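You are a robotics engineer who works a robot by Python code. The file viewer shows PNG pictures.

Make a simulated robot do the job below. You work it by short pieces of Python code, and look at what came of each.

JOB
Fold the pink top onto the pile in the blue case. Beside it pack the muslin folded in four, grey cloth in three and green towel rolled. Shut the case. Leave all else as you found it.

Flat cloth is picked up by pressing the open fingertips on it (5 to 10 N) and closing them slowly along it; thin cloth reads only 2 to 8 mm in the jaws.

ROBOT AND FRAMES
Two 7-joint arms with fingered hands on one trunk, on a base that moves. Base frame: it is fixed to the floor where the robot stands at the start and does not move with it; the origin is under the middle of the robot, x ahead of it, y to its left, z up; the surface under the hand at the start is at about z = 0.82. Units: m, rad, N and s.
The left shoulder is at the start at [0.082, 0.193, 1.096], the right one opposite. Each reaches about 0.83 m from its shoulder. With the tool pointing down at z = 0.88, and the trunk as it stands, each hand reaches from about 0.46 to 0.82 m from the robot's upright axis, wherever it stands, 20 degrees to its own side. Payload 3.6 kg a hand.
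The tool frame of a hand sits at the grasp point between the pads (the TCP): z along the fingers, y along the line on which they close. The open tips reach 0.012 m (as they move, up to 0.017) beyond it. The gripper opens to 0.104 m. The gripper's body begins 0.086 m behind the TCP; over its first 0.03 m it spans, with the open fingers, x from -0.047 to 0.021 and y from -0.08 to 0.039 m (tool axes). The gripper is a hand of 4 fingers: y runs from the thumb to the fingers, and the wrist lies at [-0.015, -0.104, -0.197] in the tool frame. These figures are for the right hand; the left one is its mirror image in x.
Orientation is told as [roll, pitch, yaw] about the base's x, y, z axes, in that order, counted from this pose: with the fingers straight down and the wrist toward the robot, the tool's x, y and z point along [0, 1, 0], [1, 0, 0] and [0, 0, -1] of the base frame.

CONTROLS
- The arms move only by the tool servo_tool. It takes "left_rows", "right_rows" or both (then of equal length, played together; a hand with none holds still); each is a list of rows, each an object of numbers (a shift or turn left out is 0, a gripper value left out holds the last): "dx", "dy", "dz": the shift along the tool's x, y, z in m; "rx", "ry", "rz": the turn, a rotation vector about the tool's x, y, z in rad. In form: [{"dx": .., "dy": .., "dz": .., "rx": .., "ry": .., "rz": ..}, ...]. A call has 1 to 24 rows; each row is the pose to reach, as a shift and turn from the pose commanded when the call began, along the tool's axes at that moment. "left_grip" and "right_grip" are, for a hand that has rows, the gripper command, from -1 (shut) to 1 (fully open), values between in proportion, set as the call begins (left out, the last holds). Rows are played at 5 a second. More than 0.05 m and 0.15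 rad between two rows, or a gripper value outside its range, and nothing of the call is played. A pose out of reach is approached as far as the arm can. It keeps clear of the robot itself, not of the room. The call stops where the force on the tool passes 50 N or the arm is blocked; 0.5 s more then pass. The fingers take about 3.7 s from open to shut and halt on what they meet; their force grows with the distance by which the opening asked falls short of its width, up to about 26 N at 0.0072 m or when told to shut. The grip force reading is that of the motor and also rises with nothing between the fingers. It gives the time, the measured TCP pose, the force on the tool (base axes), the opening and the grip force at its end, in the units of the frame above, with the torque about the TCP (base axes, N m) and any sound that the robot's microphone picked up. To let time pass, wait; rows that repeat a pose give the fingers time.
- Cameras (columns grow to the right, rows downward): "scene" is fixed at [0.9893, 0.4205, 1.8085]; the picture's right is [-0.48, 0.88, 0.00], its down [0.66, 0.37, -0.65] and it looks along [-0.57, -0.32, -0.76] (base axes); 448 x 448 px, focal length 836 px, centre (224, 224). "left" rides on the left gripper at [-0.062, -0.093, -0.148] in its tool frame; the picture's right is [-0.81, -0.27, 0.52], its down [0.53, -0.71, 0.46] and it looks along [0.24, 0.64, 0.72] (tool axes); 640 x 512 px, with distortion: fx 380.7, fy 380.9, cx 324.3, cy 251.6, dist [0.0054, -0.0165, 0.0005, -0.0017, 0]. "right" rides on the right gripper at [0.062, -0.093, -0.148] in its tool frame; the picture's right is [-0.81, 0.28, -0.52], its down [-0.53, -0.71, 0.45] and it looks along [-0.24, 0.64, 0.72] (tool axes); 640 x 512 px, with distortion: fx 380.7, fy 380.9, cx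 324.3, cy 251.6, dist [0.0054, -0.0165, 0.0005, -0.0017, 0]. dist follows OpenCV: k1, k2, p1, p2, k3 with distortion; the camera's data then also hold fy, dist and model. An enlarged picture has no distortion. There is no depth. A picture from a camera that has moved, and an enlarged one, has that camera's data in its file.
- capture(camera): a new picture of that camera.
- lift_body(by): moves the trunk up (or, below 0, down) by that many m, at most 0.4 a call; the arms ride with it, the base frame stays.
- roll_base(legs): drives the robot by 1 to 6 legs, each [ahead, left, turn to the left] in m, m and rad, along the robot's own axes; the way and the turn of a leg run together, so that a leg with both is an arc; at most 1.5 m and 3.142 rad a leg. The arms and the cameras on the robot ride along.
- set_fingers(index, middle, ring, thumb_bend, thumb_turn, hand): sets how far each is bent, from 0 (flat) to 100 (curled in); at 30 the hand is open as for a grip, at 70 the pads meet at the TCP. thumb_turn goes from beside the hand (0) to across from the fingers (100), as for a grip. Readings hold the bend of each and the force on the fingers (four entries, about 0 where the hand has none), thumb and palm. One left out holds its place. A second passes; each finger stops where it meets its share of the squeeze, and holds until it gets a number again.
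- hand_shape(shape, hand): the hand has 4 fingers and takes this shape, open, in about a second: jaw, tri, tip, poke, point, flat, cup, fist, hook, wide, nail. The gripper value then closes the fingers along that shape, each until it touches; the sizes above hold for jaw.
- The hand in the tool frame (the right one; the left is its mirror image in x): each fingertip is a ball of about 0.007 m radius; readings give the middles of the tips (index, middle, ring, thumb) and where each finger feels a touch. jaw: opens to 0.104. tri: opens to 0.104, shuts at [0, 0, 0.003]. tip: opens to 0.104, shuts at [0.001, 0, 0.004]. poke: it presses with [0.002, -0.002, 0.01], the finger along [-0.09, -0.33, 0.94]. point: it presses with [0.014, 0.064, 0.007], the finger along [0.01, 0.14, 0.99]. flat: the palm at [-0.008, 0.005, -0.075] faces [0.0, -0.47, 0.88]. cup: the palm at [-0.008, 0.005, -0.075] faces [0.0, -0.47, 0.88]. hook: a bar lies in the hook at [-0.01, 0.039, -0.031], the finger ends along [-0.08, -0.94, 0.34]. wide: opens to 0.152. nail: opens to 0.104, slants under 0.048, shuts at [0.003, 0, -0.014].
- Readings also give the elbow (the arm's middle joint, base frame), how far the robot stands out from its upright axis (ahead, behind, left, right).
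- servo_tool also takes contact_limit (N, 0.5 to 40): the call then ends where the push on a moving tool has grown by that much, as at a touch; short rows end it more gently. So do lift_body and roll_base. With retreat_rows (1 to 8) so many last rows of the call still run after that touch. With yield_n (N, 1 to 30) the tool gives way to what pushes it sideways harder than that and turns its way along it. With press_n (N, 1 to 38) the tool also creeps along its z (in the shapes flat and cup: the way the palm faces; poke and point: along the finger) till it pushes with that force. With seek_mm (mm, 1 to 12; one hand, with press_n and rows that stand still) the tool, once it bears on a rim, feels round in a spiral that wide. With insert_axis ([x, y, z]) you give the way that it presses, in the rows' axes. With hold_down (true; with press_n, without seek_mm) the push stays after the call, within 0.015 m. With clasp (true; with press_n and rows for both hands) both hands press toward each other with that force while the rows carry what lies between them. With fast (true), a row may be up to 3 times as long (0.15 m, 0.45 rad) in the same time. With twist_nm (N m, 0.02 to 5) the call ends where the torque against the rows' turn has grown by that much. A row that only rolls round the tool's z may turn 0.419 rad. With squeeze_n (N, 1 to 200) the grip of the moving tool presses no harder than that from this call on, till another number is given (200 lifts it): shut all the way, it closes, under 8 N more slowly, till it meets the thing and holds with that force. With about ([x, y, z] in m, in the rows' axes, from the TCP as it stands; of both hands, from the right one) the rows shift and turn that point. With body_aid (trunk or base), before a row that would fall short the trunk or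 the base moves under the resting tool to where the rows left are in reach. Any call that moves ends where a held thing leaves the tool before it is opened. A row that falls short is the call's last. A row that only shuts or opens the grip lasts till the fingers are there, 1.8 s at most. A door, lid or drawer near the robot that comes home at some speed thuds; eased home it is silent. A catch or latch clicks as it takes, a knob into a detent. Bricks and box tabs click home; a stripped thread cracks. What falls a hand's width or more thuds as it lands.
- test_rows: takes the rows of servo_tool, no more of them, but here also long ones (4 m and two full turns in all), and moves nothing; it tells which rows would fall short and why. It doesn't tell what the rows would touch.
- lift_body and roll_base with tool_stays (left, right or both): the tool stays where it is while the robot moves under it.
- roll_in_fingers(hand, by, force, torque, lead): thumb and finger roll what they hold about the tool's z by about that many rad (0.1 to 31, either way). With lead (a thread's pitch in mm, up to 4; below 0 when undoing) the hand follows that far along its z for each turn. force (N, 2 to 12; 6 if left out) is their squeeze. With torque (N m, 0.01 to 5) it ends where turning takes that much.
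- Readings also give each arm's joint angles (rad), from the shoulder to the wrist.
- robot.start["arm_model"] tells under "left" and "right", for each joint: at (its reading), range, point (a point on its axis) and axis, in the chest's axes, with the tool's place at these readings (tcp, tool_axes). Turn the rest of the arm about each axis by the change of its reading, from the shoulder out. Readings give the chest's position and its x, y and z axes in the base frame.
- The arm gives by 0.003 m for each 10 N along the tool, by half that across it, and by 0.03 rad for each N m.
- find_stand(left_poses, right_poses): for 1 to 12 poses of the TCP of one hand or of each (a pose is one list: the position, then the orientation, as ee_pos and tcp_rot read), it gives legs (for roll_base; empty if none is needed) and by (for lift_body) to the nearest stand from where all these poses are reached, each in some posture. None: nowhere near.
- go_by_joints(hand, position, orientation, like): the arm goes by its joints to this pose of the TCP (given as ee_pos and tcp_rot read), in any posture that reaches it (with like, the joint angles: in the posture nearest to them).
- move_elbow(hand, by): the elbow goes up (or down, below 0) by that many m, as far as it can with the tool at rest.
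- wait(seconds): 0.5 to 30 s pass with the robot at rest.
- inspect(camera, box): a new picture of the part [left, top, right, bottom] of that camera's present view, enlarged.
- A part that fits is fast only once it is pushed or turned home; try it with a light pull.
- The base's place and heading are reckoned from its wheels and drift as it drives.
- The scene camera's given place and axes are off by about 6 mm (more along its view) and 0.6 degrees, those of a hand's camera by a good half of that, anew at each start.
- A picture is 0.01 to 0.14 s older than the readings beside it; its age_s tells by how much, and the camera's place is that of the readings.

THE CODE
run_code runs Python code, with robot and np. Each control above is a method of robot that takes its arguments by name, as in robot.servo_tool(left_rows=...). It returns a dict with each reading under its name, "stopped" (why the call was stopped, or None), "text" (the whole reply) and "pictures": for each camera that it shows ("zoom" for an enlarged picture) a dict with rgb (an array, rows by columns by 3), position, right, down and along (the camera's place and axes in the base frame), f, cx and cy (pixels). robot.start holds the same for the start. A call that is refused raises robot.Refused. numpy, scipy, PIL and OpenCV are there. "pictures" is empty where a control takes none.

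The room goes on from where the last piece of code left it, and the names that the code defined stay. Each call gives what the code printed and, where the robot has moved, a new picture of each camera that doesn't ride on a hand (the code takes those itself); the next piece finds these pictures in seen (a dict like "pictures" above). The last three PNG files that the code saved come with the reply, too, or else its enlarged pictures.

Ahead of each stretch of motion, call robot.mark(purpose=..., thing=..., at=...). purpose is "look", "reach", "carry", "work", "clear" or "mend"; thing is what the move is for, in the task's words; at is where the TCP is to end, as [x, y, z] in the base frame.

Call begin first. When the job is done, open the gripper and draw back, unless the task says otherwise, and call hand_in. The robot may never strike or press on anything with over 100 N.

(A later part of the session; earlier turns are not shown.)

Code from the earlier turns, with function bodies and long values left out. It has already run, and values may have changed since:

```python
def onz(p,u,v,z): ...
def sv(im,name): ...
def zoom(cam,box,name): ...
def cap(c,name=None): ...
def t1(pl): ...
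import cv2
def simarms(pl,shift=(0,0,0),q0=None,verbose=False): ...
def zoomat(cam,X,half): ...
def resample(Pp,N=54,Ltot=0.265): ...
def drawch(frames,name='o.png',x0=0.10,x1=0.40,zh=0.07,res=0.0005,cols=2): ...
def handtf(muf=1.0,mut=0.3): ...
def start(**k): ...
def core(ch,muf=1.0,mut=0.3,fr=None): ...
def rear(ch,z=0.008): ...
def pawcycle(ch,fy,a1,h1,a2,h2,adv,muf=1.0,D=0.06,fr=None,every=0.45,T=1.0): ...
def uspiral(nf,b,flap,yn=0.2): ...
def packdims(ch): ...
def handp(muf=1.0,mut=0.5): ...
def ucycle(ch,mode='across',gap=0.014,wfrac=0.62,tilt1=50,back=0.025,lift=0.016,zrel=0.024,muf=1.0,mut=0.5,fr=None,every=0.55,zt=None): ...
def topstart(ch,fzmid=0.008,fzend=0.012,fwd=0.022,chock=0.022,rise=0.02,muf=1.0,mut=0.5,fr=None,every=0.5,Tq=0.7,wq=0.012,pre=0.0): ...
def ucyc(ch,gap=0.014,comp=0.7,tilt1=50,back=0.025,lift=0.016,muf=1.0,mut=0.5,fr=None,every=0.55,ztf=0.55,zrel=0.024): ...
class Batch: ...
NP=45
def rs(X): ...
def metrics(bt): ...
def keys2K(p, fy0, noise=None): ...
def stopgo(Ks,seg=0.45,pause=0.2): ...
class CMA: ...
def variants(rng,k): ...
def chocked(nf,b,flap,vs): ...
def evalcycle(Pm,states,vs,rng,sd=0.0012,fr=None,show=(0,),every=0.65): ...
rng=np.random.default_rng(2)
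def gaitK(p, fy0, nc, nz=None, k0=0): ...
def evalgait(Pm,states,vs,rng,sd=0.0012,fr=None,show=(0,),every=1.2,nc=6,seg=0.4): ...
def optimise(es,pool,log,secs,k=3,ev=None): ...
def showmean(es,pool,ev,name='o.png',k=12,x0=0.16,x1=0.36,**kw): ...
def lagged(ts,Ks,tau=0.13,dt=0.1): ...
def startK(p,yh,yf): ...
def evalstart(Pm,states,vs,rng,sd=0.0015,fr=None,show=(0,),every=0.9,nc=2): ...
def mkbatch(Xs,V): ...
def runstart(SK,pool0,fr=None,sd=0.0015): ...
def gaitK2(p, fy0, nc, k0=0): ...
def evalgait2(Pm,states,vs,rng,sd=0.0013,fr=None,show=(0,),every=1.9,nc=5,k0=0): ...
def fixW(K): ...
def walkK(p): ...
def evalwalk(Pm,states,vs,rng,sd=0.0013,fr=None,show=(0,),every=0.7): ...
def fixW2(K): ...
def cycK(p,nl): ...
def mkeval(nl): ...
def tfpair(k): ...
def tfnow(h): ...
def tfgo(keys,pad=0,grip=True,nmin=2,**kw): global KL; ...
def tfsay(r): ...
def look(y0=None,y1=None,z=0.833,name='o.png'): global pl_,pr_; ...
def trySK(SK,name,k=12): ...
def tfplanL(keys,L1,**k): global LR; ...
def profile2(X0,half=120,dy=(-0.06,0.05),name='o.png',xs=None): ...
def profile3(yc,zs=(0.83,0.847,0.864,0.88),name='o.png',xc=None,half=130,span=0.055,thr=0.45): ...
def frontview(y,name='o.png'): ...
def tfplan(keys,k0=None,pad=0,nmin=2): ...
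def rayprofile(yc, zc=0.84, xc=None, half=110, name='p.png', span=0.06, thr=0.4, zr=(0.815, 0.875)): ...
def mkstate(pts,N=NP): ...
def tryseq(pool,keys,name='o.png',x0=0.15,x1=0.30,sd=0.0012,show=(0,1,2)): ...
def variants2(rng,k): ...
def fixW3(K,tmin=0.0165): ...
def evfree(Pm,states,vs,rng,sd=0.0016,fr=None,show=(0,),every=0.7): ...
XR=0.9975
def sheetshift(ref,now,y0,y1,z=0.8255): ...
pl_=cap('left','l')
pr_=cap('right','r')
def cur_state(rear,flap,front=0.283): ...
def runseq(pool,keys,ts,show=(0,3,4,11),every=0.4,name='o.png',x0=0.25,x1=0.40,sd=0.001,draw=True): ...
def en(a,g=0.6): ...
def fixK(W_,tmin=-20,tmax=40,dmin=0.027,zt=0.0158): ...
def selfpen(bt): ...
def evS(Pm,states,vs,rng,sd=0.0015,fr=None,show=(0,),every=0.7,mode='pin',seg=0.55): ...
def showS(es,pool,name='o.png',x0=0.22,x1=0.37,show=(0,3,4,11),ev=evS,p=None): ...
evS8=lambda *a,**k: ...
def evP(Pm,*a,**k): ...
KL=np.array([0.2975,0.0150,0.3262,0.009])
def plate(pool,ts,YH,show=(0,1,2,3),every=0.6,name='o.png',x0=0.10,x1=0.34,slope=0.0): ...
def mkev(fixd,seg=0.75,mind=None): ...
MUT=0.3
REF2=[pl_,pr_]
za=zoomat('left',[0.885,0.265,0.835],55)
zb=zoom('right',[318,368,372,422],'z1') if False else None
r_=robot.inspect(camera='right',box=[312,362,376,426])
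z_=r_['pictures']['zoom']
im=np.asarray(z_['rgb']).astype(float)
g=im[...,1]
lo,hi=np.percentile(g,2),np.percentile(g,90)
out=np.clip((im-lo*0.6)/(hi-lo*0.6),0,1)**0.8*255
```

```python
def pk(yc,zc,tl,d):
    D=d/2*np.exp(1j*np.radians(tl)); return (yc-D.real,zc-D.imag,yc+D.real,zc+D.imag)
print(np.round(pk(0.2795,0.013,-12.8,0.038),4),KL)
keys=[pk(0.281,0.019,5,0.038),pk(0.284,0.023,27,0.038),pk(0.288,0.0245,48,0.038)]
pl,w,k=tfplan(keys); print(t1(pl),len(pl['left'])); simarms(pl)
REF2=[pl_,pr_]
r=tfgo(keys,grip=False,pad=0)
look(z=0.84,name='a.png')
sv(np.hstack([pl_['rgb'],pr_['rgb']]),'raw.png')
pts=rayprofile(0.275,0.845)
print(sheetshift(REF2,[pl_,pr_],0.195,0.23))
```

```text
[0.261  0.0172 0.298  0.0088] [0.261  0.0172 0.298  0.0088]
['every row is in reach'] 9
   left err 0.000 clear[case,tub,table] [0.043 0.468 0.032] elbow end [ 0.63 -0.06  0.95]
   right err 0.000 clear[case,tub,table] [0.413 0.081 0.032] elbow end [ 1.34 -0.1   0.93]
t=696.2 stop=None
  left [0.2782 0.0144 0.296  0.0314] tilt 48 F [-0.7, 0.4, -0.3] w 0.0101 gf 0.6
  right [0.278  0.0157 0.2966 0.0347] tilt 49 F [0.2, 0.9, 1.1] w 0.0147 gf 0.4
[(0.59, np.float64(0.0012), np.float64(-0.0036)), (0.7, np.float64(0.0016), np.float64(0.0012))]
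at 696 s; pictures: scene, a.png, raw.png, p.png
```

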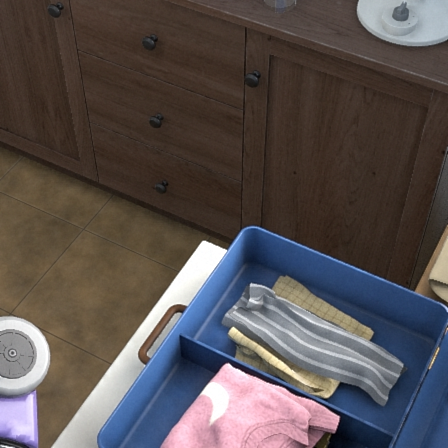

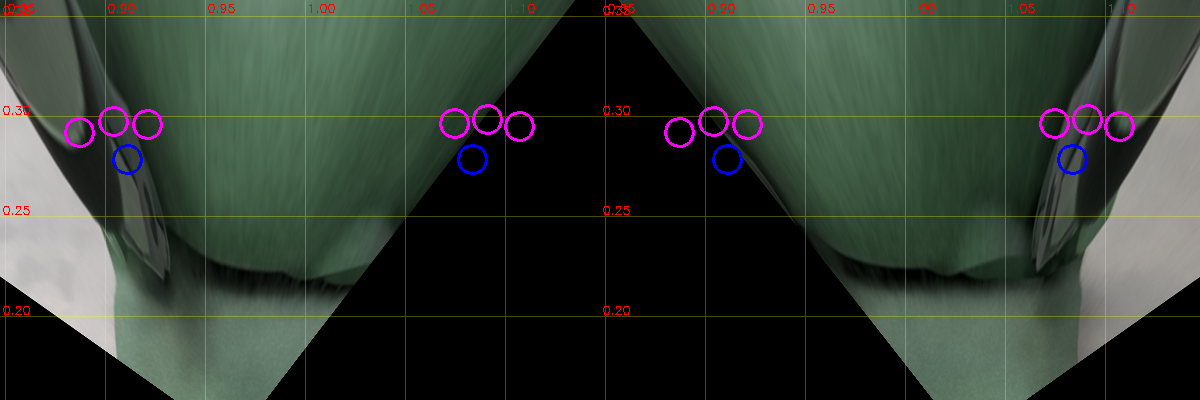

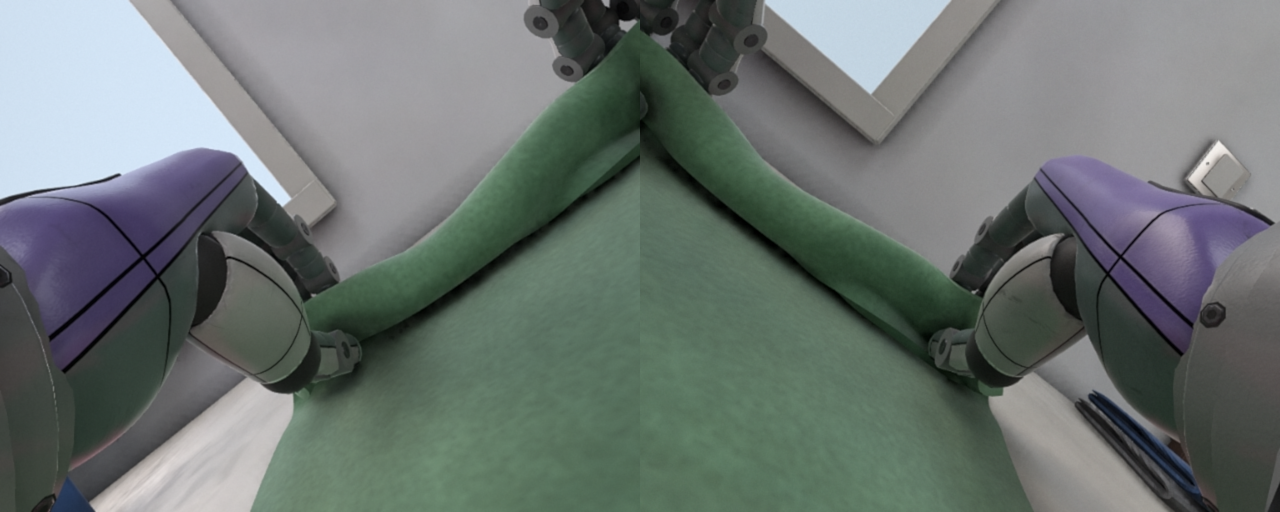

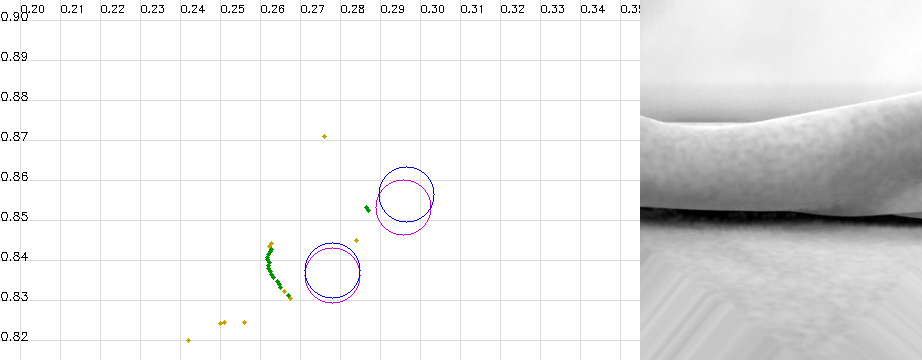

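```python
za=zoomat('left',[1.045,0.268,0.838],70); zb=zoomat('right',[1.055,0.268,0.838],90)
sv(np.hstack([en(za['rgb'],0.55),en(zb['rgb'],0.55)]),'a.png')
za=zoomat('left',[0.905,0.268,0.838],80); zb=zoomat('right',[1.10,0.268,0.835],50)
sv(np.hstack([en(za['rgb'],0.55),en(zb['rgb'],0.55)]),'b.png')
frontview(0.265,'c.png')
```

```text
at 696 s; pictures: a.png, b.png, c.png
```

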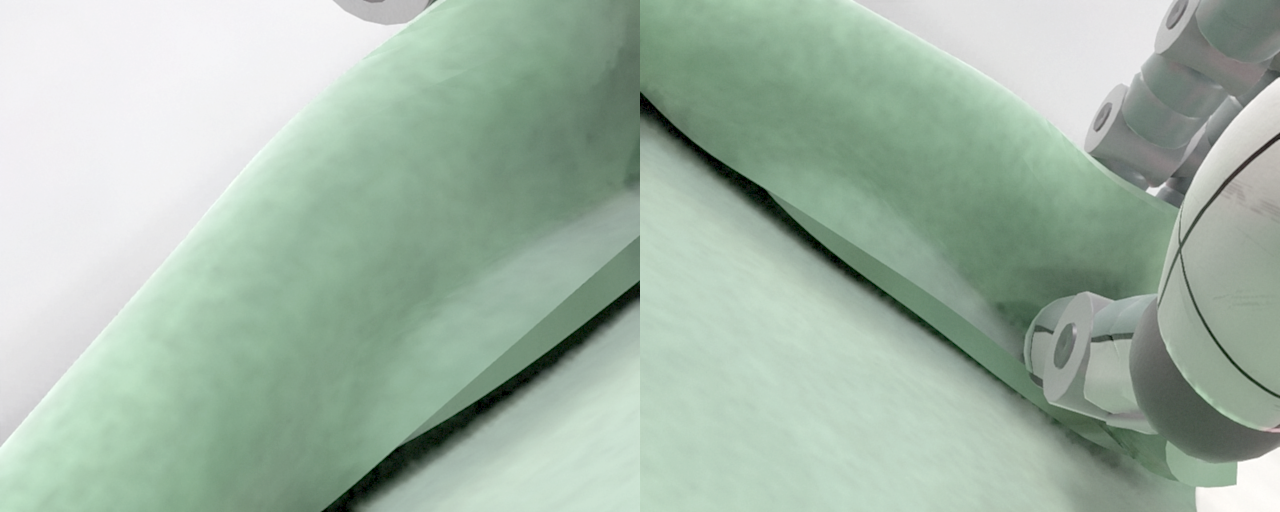

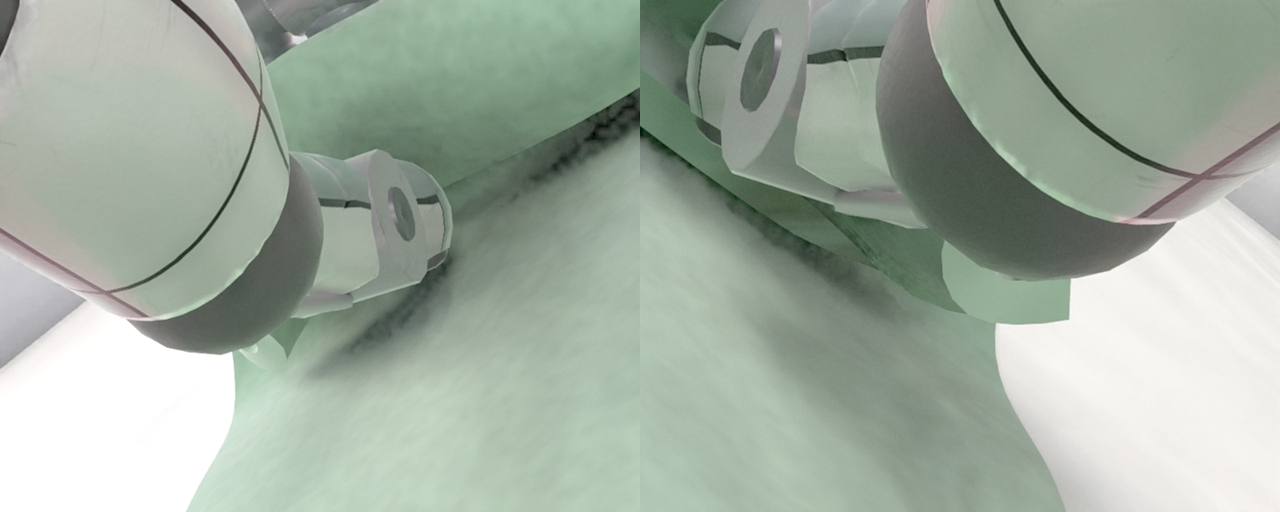

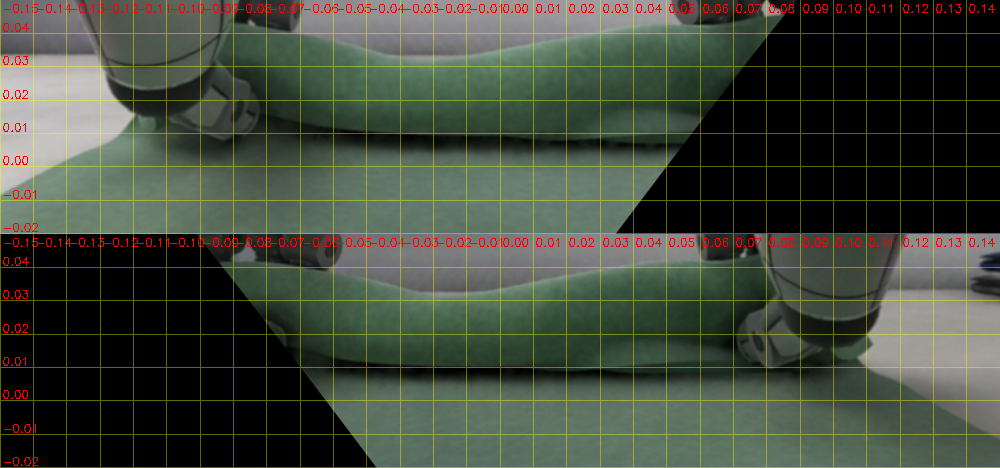

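```python
def randv(n,mc=(0.8,2.0)): return [dict(c=rng.uniform(0.0105,0.0145),muc=rng.uniform(*mc),muf=rng.uniform(0.6,1.3),mut=rng.uniform(0.3,1.2)) for _ in range(n)]
HIST=[([(0.280,0.0208,0.343,0.008),(0.258,0.018,0.3297,0.009)],[0.6,1.4]),
      ([(0.288,0.0168,0.334,0.008),(0.2978,0.0148,0.3266,0.009)],[1.0,1.4]),
      ([(0.279,0.0168,0.319,0.0165),(0.248,0.0175,0.3037,0.0217)],[0.8,1.6]),
      ([(0.248,0.020,0.311,0.018),(0.251,0.020,0.315,0.008),(0.234,0.0175,0.2985,0.0095)],[0.4,0.8,1.2]),
      ([(0.261,0.0172,0.298,0.0088),(0.266,0.0172,0.294,0.011)],[1.0,1.4]),
      ([pk(0.281,0.019,5,0.028),pk(0.284,0.023,27,0.028),pk(0.2875,0.0245,46,0.028)],[0.6,1.2,1.8])]
def replay(V,mut,show=(0,1,2,3),name='o.png',flaps=(0.018,0.026)):
    global MUT; MUT=mut; n=len(V)
    Xs=[cur_state(0.338,flaps[i%2],front=0.285) for i in range(n)]; bt=mkbatch(Xs,V); K=np.array([0.290,0.021,0.349,0.008])
    bt.play([0,0.08,0.6],np.array([[[0.291,0.031,0.353,0.008],[0.2905,0.0215,0.352,0.008],K]]*n)); t00=bt.Z[:,0].real.copy(); F=[]; O=[]
    for keys,ts in HIST:
        fr={}; KK=np.array([np.vstack([K,keys,keys[-1]])]*n); bt.play(*lagged([0]+ts+[ts[-1]+0.6],KK,0.1),fr,99,show); K=np.array(keys[-1]); F+=[fr[b][-1] for b in show]
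        Mx=metrics(bt); O.append(np.c_[Mx[:,2:5],bt.Z[:,0].real-t00,bt.turns(),bt.Z[:,-1].real-bt.Z[:,0].real+t00])
    if name: drawch(F,name,x0=0.22,x1=0.37,zh=0.06,cols=len(show),res=0.0005)
    return np.array(O),bt
V2=randv(24)
for mt in (0.2,0.35):
    O,bt=replay(V2,mt,name='m%d.png'%(mt*100)); print(mt); print(np.round(np.median(O,1),3)); print(np.round(O[-1,:,4],2))
```

```text
Traceback (most recent call last):
  File "code377", line 19, in <module>
    O,bt=replay(V2,mt,name='m%d.png'%(mt*100)); print(mt); print(np.round(np.median(O,1),3)); print(np.round(O[-1,:,4],2))
         ~~~~~~^^^^^^^^^^^^^^^^^^^^^^^^^^^^^^^
  File "code377", line 10, in replay
    Xs=[cur_state(0.338,flaps[i%2],front=0.285) for i in range(n)]; bt=mkbatch(Xs,V); K=np.array([0.290,0.021,0.349,0.008])
        ~~~~~~~~~^^^^^^^^^^^^^^^^^^^^^^^^^^^^^^
  File "code346", line 5, in cur_state
    return mkstate(pts)
  File "code321", line 3, in mkstate
    tck,u=splprep(np.array(pts).T,s=0,k=2); c=np.array(splev(np.linspace(0,1,200),tck)).T; c[:,1]=np.maximum(c[:,1],0.00275)
          ~~~~~~~^^^^^^^^^^^^^^^^^^^^^^^^^
ValueError: Invalid inputs.
at 696 s; pictures: none, as the robot has not moved
```

```python
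for mt in (0.2,0.35):
    O,bt=replay(V2,mt,name='m%d.png'%(mt*100),flaps=(0.020,0.026)); print(mt); print(np.round(np.median(O,1),3)); print(np.round(O[-1,:,4],2))
```

```text
0.2
[[ 0.274  0.321  0.018 -0.006  0.999  0.308]
 [ 0.298  0.328  0.031  0.006  1.036  0.307]
 [ 0.258  0.299  0.023 -0.011  1.114  0.304]
 [ 0.245  0.29   0.018 -0.026  0.998  0.31 ]
 [ 0.264  0.293  0.031 -0.023  0.946  0.305]
 [ 0.274  0.302  0.034 -0.006  1.242  0.297]]
[1.23 1.36 1.1  0.52 1.33 1.13 0.77 1.37 1.17 1.13 1.3  1.37 0.48 1.37 1.25 1.39 1.37 1.34 1.38 1.14 1.36 1.03 0.9  0.92]
0.35
[[ 0.274  0.321  0.018 -0.     0.999  0.308]
 [ 0.299  0.329  0.031  0.007  0.798  0.307]
 [ 0.26   0.305  0.023 -0.     1.393  0.286]
 [ 0.251  0.295  0.02  -0.017  1.063  0.298]
 [ 0.266  0.295  0.032 -0.016  1.174  0.299]
 [ 0.273  0.301  0.033 -0.009  1.287  0.295]]
[1.31 1.36 0.92 0.54 1.16 0.61 1.04 1.36 1.28 0.99 1.27 0.89 0.46 0.91 1.29 1.37 1.37 1.38 1.36 1.04 1.34 1.33 1.34 1.37]
at 696 s; pictures: m20.png, m35.png
```

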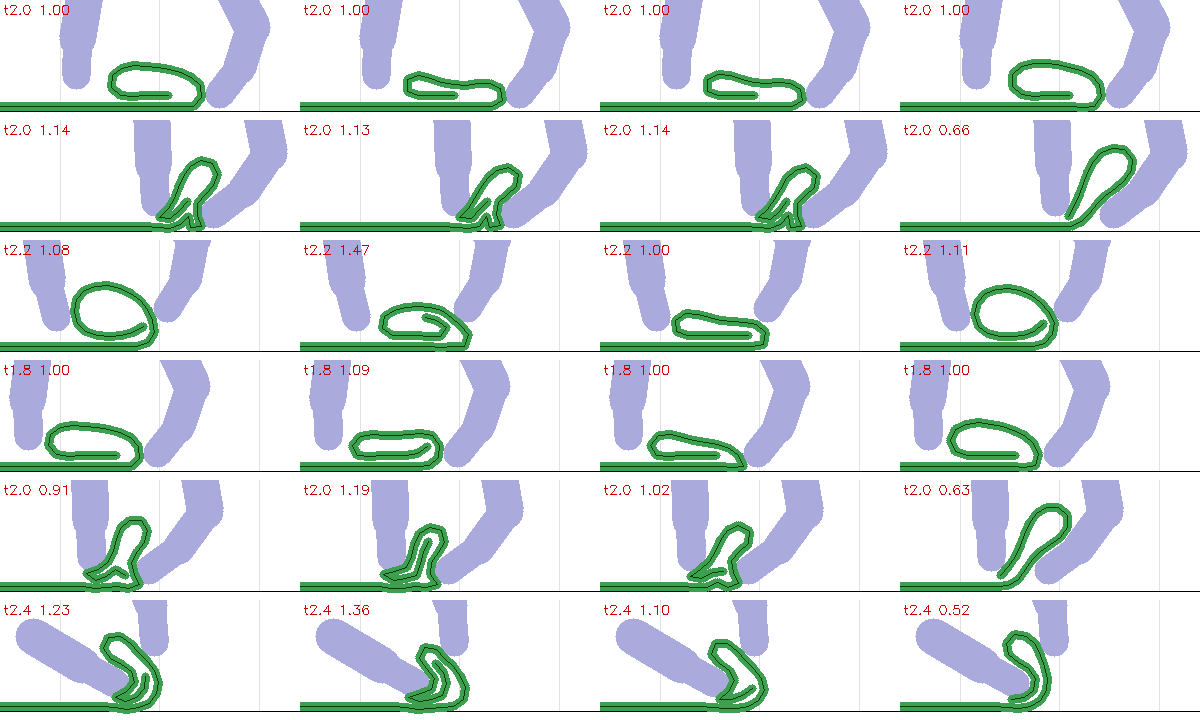

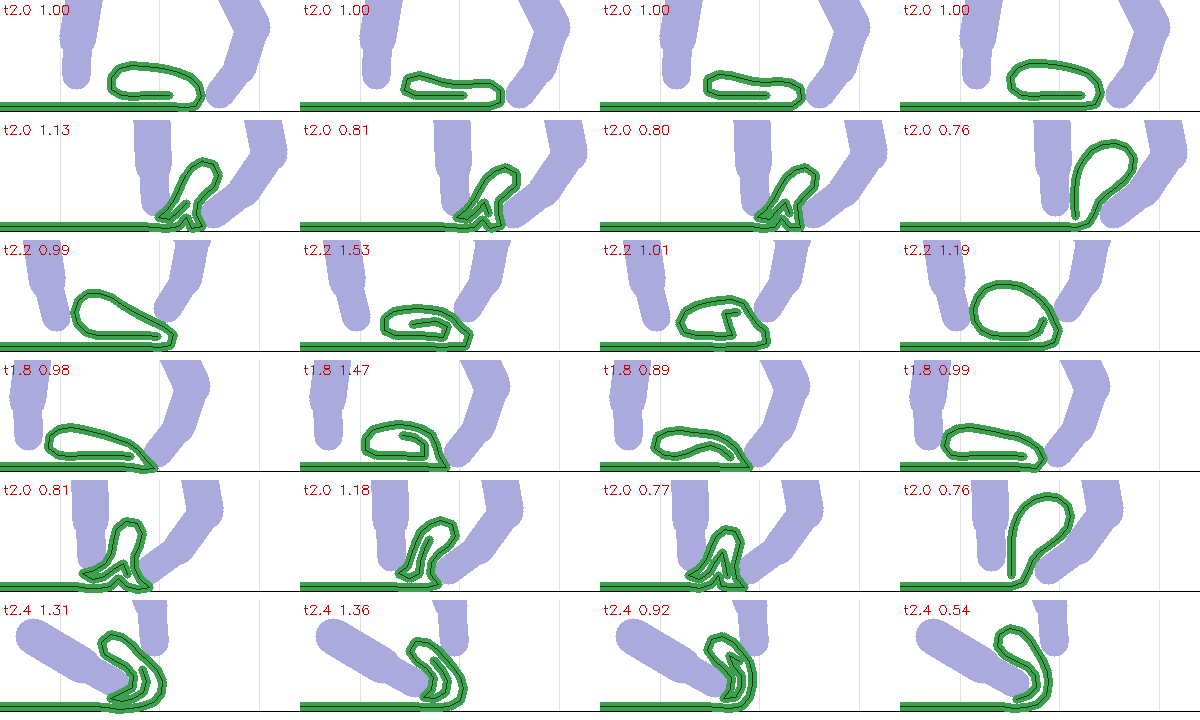

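```python
V3=randv(40,(0.8,1.8)); O,bt=replay(V3,0.28,name=None,flaps=(0.020,0.026)); Kn=np.array(HIST[-1][0][-1])
ok=selfpen(bt)<0.0012; tn=bt.turns(); print(np.round(tn,2),ok.sum())
ids=[i for i in range(40) if ok[i] and tn[i]<0.8]; ids+= [i for i in range(40) if ok[i] and tn[i]>=0.8][:max(8,len(ids))]
poolJ=[((bt.X(i),Kn,None),V3[i]) for i in ids]; print(len(poolJ),np.round(tn[ids],2))
drawch([(bt.X(i),[],'%.2f'%tn[i]) for i in ids],'m.png',x0=0.24,x1=0.34,zh=0.06,cols=6)
_fixK0=fixK
def fixK(W_,tmin=-20,tmax=50,dmin=0.026,zt=0.0152): return _fixK0(W_,tmin,tmax,dmin,zt)
evA=mkev({0:0.027,1:0.027,2:-0.045,3:-0.05})
x0a=np.array([pk(0.282,0.044,48,0.027),pk(0.285,0.026,48,0.027),(0.25,0.016,0.292,0.03),(0.23,0.016,0.28,0.027)]).ravel()
esA=CMA(x0a,np.tile([0.005,0.004,0.005,0.004],4),20,1); lgA=[]
optimise(esA,poolJ,lgA,240,6,evA)
showS(esA,poolJ,'a.png',ev=evA,p=evA.fx(esA.mean()),x0=0.20,x1=0.35,show=(0,1,len(ids)-2,len(ids)-1));
```

```text
[1.37 1.39 1.05 1.39 1.35 1.33 0.9  1.36 0.48 0.47 0.92 1.13 1.37 1.38 1.36 1.04 1.37 1.32 1.06 1.39 1.37 0.53 1.36 1.37 1.29 1.38 1.37 0.51 1.37
 1.33 0.48 1.38 1.09 1.3  1.35 1.   1.36 1.34 1.04 1.33] 40
13 [0.48 0.47 0.53 0.51 0.48 1.37 1.39 1.05 1.39 1.35 1.33 0.9  1.36]
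40 0.86 [(2.95, 3.17), (2.75, 3.0), (2.92, 3.07), (2.79, 2.98), (3.06, 3.16), (2.94, 3.06), (2.97, 3.06), (3.0, 3.11)]
[[0.2777 0.0158 0.3018 0.028 ]
 [0.2638 0.0225 0.2905 0.0261]
 [0.2336 0.0176 0.3119 0.0078]
 [0.2207 0.0299 0.285  0.0208]]
N [0.92 0.9  1.08 0.93 0.88 1.72 1.81 1.09 1.86 1.56 1.57 1.09 1.6 ]
pot [1.77 1.82 1.89 1.69 1.8  2.7  2.72 2.06 2.74 2.32 2.4  1.97 2.35]
front [0.234 0.234 0.237 0.231 0.246 0.251 0.253 0.253 0.253 0.247 0.25  0.25  0.249]
rear [0.285 0.284 0.285 0.285 0.295 0.285 0.288 0.297 0.29  0.292 0.292 0.294 0.296]
at 696 s; pictures: m.png, a.png
```

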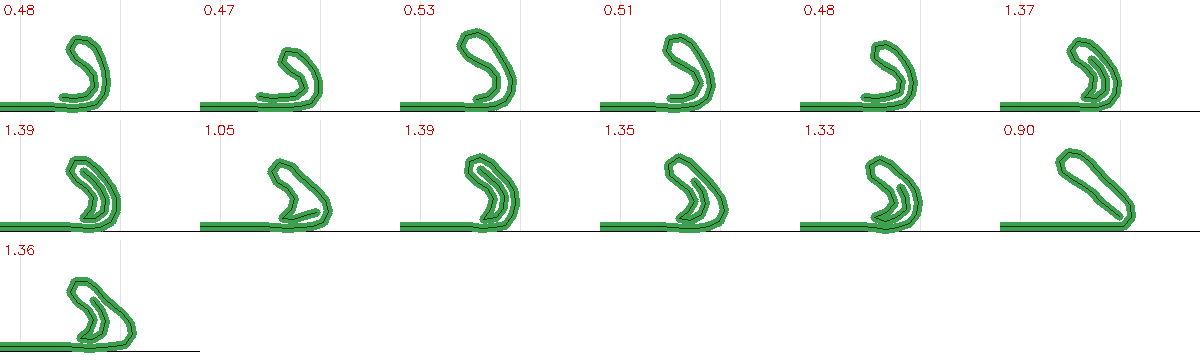

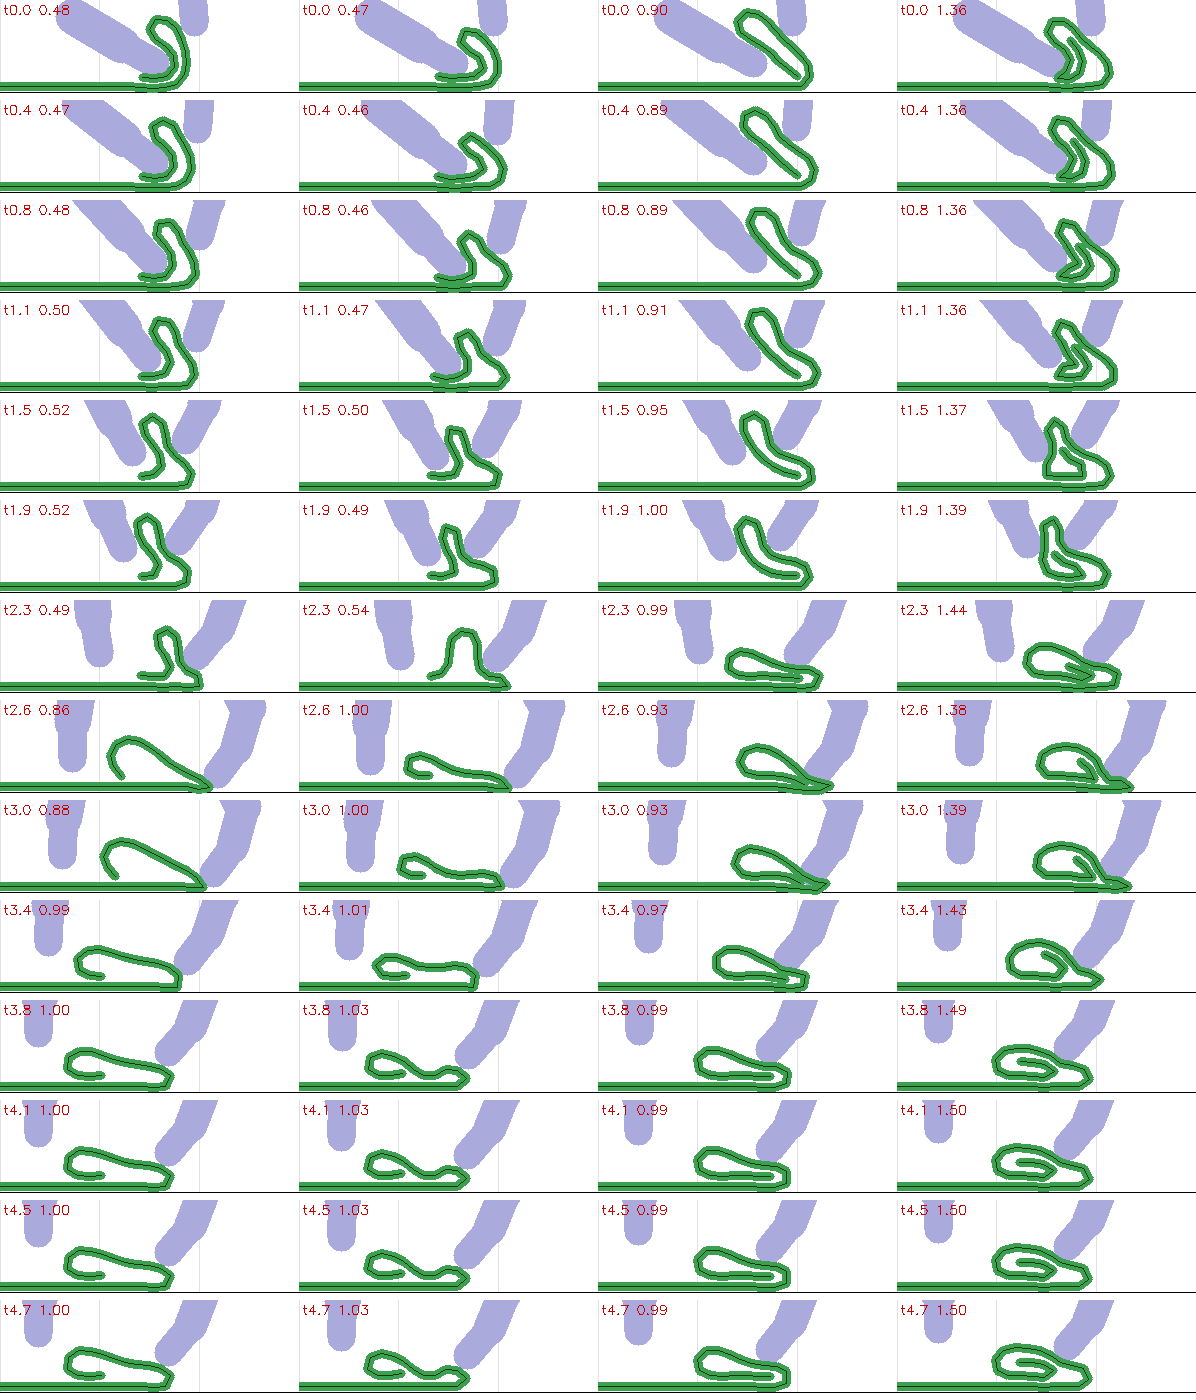

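```python
print(KL, tfnow('left'), tfnow('right'))
robot.mark(purpose='mend',thing='green towel',at=[XR,0.284,0.867])
r=tfgo([pk(0.284,0.045,50,0.038)],grip=False,pad=1)
pl_=cap('left','l'); pr_=cap('right','r')
sv(np.hstack([en(pl_['rgb'],0.7),en(pr_['rgb'],0.7)]),'raw.png')
frontview(0.275,'c.png')
pts=rayprofile(0.28,0.85)
```

```text
[0.2753 0.0104 0.3007 0.0386] [0.2782 0.0144 0.296  0.0314] [0.278  0.0157 0.2966 0.0347]
t=697.4 stop=None
  left [0.2749 0.0352 0.2919 0.053 ] tilt 51 F [-0.4, 0.0, -0.4] w 0.0101 gf 0.3
  right [0.2744 0.0361 0.2924 0.0558] tilt 51 F [0.2, 0.6, 1.1] w 0.0147 gf 0.4
at 697 s; pictures: scene, raw.png, c.png, p.png
```

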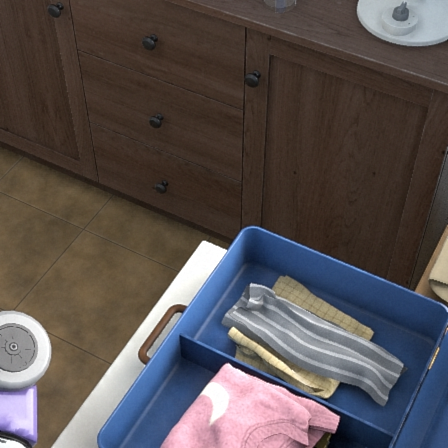

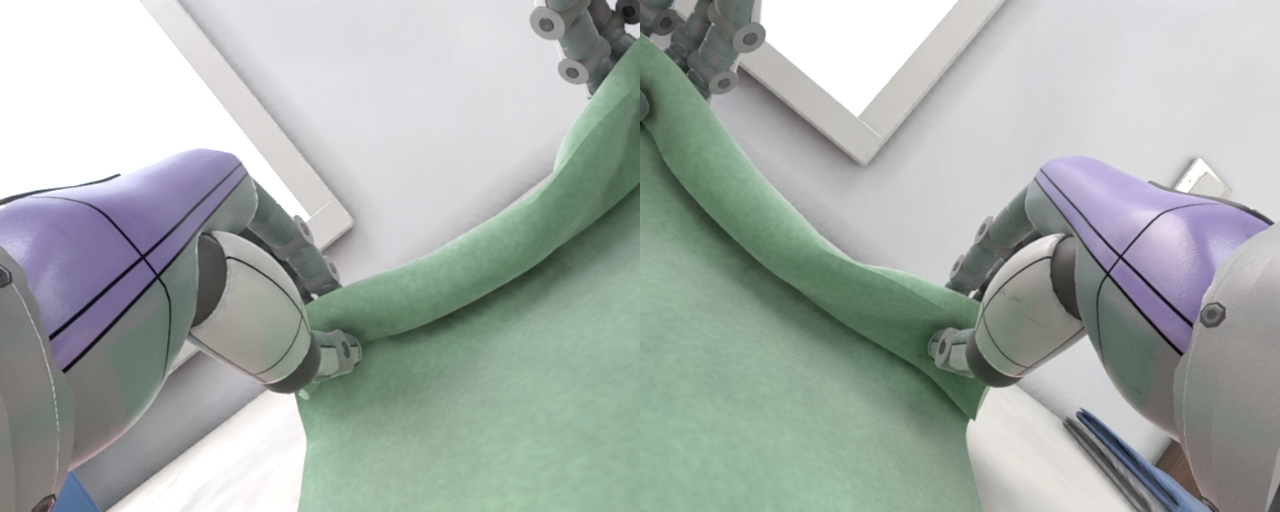

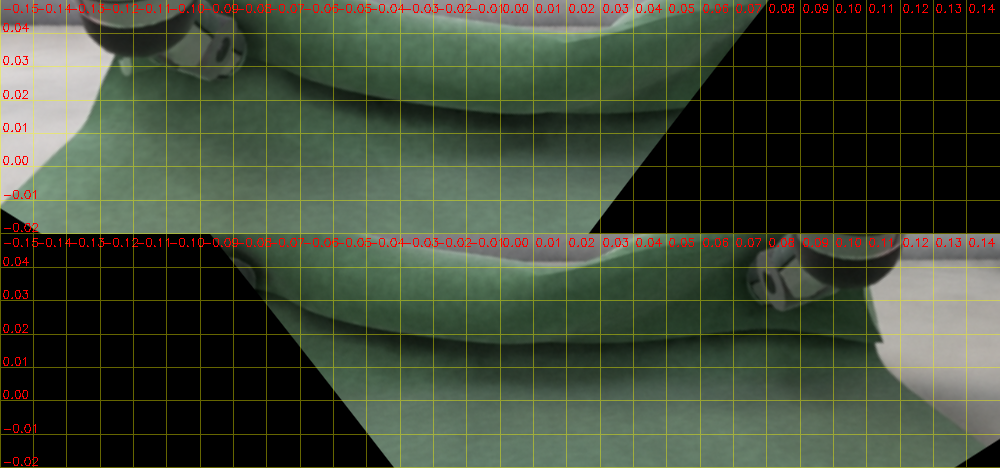

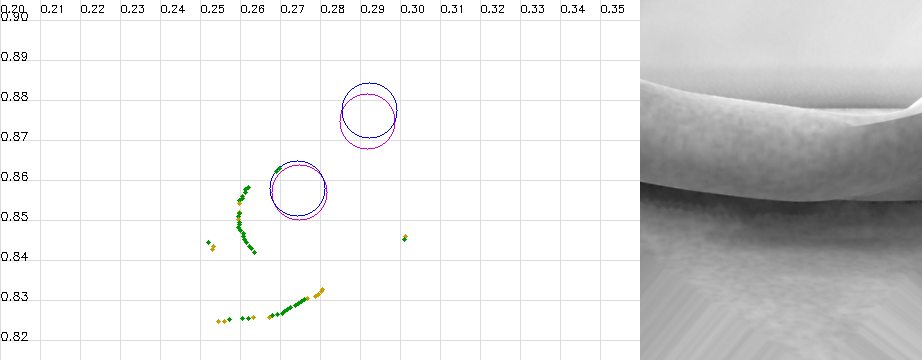

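```python
za=zoomat('left',[0.905,0.275,0.853],90); zb=zoomat('right',[1.085,0.278,0.85],100)
sv(np.hstack([en(za['rgb'],0.55),en(zb['rgb'],0.55)]),'a.png')
za=zoomat('left',[1.04,0.275,0.853],90); zb=zoomat('right',[0.955,0.275,0.853],90)
sv(np.hstack([en(za['rgb'],0.55),en(zb['rgb'],0.55)]),'b.png')
```

```text
at 697 s; pictures: a.png, b.png
```

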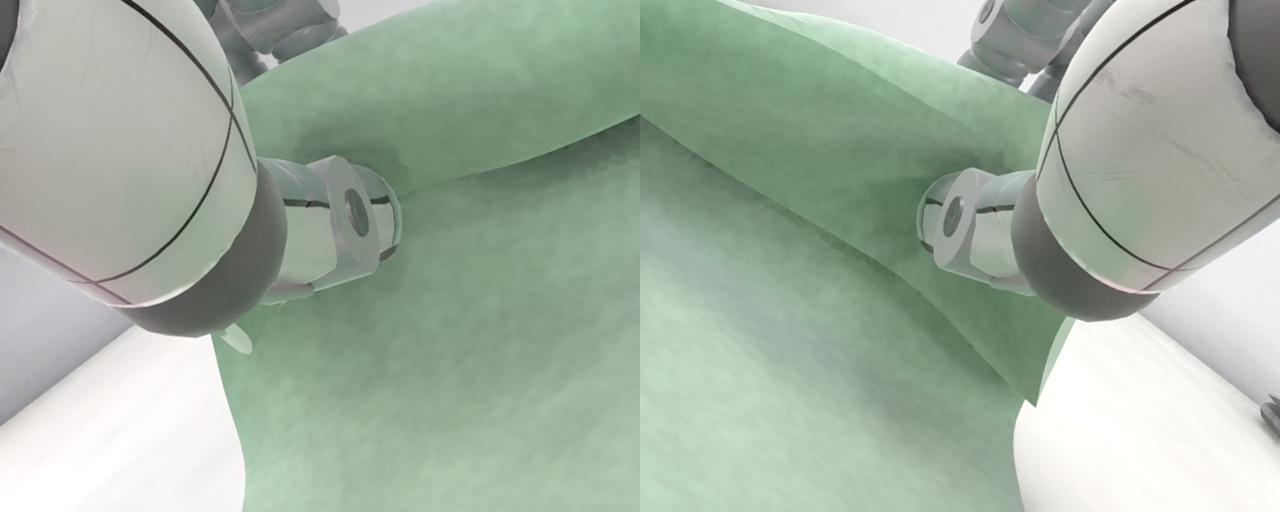

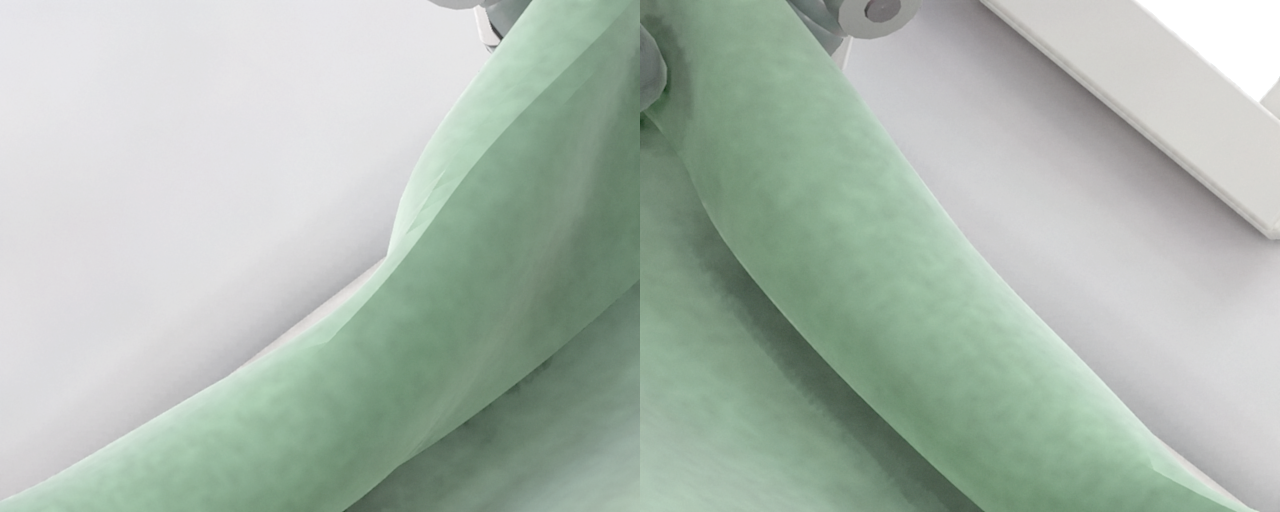

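```python
import linecache
ks=sorted([k for k in linecache.cache if k.startswith('code') and k[4:].isdigit()],key=lambda s:int(s[4:]))
print(ks[0],ks[-1],len(ks))
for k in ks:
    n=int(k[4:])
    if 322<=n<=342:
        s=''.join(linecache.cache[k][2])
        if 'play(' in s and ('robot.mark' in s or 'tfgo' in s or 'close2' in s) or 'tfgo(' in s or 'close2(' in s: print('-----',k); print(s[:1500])
```

```text
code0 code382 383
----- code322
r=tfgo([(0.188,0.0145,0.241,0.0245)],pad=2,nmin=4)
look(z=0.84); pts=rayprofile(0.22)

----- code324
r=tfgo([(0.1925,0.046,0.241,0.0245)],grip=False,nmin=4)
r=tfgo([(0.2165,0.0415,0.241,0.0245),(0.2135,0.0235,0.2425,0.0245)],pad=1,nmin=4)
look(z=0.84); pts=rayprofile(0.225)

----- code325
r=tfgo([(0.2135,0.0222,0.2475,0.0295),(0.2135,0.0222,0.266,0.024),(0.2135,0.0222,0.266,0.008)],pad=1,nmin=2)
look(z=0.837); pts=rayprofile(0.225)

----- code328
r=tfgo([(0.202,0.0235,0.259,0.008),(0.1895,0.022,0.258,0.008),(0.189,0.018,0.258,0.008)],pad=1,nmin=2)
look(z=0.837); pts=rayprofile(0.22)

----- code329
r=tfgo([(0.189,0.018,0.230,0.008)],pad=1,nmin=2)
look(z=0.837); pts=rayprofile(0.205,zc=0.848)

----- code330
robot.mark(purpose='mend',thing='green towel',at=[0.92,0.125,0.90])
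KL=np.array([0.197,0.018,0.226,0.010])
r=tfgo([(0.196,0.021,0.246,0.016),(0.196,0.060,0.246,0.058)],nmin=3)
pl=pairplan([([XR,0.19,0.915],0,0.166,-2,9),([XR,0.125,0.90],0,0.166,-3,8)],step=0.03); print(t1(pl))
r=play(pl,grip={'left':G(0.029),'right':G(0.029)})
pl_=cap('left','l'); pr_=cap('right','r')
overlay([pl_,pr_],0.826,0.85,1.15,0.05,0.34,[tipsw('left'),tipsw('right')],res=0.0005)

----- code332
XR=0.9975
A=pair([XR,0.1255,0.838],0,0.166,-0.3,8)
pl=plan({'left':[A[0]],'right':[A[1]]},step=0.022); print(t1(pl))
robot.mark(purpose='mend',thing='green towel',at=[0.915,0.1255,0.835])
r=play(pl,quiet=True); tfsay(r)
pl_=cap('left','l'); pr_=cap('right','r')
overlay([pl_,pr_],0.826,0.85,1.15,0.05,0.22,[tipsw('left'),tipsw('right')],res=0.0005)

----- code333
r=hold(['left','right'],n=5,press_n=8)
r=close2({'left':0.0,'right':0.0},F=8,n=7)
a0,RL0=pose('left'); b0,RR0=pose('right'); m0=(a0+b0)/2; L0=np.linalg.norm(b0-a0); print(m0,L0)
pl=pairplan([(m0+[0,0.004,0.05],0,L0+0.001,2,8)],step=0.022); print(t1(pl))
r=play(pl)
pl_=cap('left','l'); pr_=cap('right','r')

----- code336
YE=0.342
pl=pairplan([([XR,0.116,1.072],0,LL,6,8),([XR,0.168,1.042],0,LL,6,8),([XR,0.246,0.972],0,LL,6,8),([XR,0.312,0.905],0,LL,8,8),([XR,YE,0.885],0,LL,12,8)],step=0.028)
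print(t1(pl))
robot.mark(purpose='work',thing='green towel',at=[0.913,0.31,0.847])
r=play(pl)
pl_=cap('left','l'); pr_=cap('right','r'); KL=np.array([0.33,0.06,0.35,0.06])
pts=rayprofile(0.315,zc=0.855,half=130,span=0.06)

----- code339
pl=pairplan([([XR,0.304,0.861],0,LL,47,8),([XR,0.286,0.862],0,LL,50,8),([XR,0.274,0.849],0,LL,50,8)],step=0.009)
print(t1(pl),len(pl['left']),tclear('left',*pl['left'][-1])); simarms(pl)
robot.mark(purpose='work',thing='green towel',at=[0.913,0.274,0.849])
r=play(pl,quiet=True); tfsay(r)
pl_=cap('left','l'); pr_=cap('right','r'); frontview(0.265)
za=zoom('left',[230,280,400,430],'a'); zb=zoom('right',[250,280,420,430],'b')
at 697 s; pictures: none, as the robot has not moved
```

```python
def chainpts(k):
    Tt=k[:,0]+1j*k[:,1]; Ft=k[:,2]+1j*k[:,3]; d=np.abs(Ft-Tt); o=np.maximum(0,d-0.015)/2; ey=(Ft-Tt)/d; ez=-1j*ey; O=Ft-(0.007+o)*ey-0.004*ez
    return np.stack([O+a*ey+b*ez for a,b in [(0.007+o,0.004),(0.021+0.8*o,-0.010),(0.032+0.55*o,-0.031),(0.024+0.27*o,-0.055),(-0.008-o,0.004),(-0.014-0.85*o,-0.014),(-0.023-0.5*o,-0.042)]],1)
def ridge_pool(V,Lrs,ps,path,ts,N=NP,d=0.0245):
    n=len(V); ds=0.265/(N-1); Xs=[]; W=[]; y0,z0,t0_=path[0]; ey=np.exp(1j*np.radians(t0_)); ez=-1j*ey; c=y0+1j*z0
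    for Lr,p in zip(Lrs,ps):
        hl=(Lr-np.pi*0.0035)/2
        loop=[(0.0027,0.0)]+[(0.0035*np.cos(a),-hl-0.0035*np.sin(a)) for a in np.linspace(0,np.pi,9)]+[(-0.0027,0.0),(-0.0027,p)]
        P_=[c+a*ey+b*ez for a,b in loop]; q=c+0.0027*ey+0.02*ez
        pre=[q.real-0.012-0.3+0.00275j,q.real-0.012+0.00275j,q.real-0.003+0.006j,q.real+0.014j,q]
        Zs=np.array(pre+P_); X=resample(np.c_[Zs.real,Zs.imag],N); Xs.append(X)
        sh=(N-1-np.arange(N))*ds; i1=int(np.argsort(np.abs(sh-p-0.002))[:2].min()); i2=int(np.argsort(np.abs(sh-p-Lr))[:2].min())
        idx=[i1,i1+1,i2,i2+1]; W.append((idx,((X[idx,0]+1j*X[idx,1])-c)/ey))
    bt=mkbatch(Xs,V); I=np.array([w[0] for w in W]); Rl=np.array([w[1] for w in W]); B=np.arange(n)[:,None]; path=np.array(path,float)
    def at(t):
        y,z,tl=[np.interp(t,ts,path[:,j]) for j in range(3)]; return np.tile(np.array(pk(y,z,tl,d)),(n,1)),(y+1j*z)+Rl*np.exp(1j*np.radians(tl))
    for i in range(int(ts[-1]/bt.dt/16)):
        t=i*16*bt.dt; k0,w0=at(t); k1,w1=at(t+16*bt.dt); C=chainpts(k0); CV=(chainpts(k1)-C)/(16*bt.dt); wv=(w1-w0)/(16*bt.dt)
        for j in range(16): bt.step(C+CV*(j*bt.dt),CV); bt.Z[B,I]=w0+wv*(j+1)*bt.dt; bt.V[B,I]=wv
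    return [((bt.X(b),k1[b],None),V[b]) for b in range(n)]
def drawpool(pool,name='m.png',x0=0.24,x1=0.34,cols=6,txt=None):
    xy=lambda z:np.array([z.real,z.imag]); F=[]
    for i,((X,K,_),v) in enumerate(pool):
        C=chainpts(np.array([K]))[0]; F.append((X,[(xy(C[a]),xy(C[c]),r) for a,c,r in [(0,1,.007),(1,2,.008),(2,3,.009),(4,5,.007),(5,6,.009)]],txt[i] if txt else ''))
    drawch(F,name,x0=x0,x1=x1,zh=0.065,cols=cols)
MUT=0.28
V4=randv(18,(0.7,1.8)); Lrs=[(0.045,0.058,0.085)[i//6] for i in range(18)]; ps=[(0.002,0.005,0.008,0.011,0.005,0.018)[i%6] for i in range(18)]
poolR=ridge_pool(V4,Lrs,ps,[(0.25,0.06,10),(0.255,0.045,48),(0.29,0.0245,48),(0.29,0.0245,48)],[0,0.8,2.0,2.4])
drawpool(poolR,txt=['%.0f %.0f'%(a*1e3,b*1e3) for a,b in zip(Lrs,ps)])
```

```text
at 697 s; pictures: m.png
```

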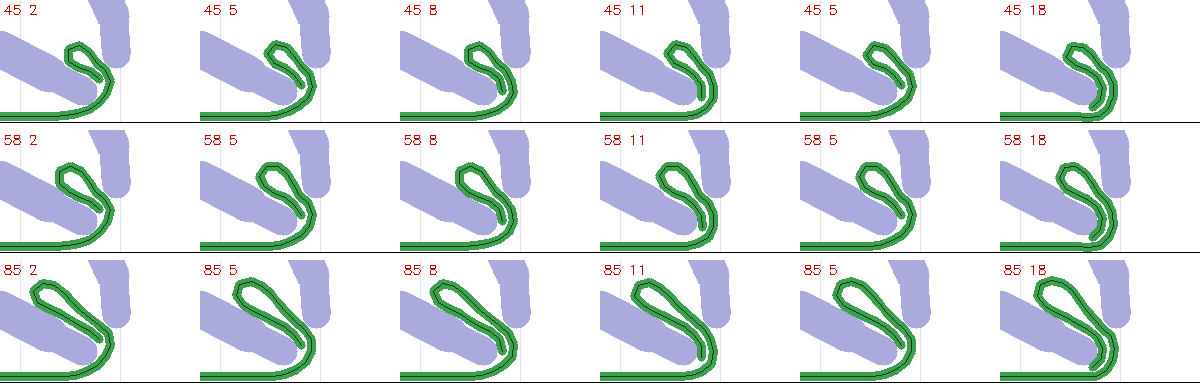

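```python
V4=randv(20,(0.7,1.8)); Lrs=list(rng.uniform(0.046,0.062,20)); ps=list(rng.uniform(0.002,0.012,20))
poolR=ridge_pool(V4,Lrs,ps,[(0.25,0.06,10),(0.255,0.045,48),(0.29,0.0245,48),(0.29,0.0245,48)],[0,0.8,2.0,2.4])
evA=mkev({0:-0.032,1:-0.04,2:-0.045})
x0a=np.array([(0.266,0.016,0.296,0.026),(0.245,0.016,0.288,0.022),(0.225,0.016,0.272,0.024)]).ravel()
esA=CMA(x0a,np.tile([0.005,0.002,0.004,0.004],3),20,1); lgA=[]
optimise(esA,poolR,lgA,220,6,evA)
showS(esA,poolR,'a.png',ev=evA,p=evA.fx(esA.mean()),x0=0.20,x1=0.35,show=(0,1,2,3)); print(np.round(Lrs,3),np.round(ps,3))
```

```text
48 0.89 [(3.66, 3.8), (3.59, 3.9), (3.69, 3.85), (3.83, 3.97), (3.53, 3.82), (3.73, 3.99), (3.71, 3.91), (4.04, 4.21)]
[[0.2959 0.0152 0.326  0.0078]
 [0.2149 0.0152 0.2936 0.0078]
 [0.2164 0.0152 0.2591 0.0272]]
N [1.6  1.43 1.1  1.56 1.46 1.62 1.52 1.07 1.6  1.09 1.1  1.24 1.61 1.54 1.08 1.37 0.62 1.47 1.09 0.81]
pot [3.08 2.93 2.31 3.1  2.95 3.35 3.11 2.54 3.32 2.51 2.15 2.65 3.1  2.85 2.33 3.13 1.65 2.87 2.32 1.98]
front [0.231 0.23  0.229 0.231 0.232 0.235 0.234 0.236 0.24  0.233 0.226 0.233 0.235 0.229 0.235 0.235 0.22  0.231 0.235 0.222]
rear [0.257 0.256 0.266 0.256 0.258 0.258 0.259 0.267 0.263 0.265 0.267 0.263 0.26  0.257 0.27  0.257 0.261 0.258 0.27  0.258]
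[0.047 0.052 0.057 0.048 0.047 0.05  0.047 0.046 0.047 0.049 0.062 0.049 0.051 0.059 0.057 0.047 0.052 0.052 0.058 0.053] [0.011 0.01  0.008 0.01  0.011 0.003 0.007 0.009 0.003 0.008 0.01  0.007 0.009 0.008 0.009 0.006 0.003 0.011 0.01  0.004]
at 697 s; pictures: a.png
```

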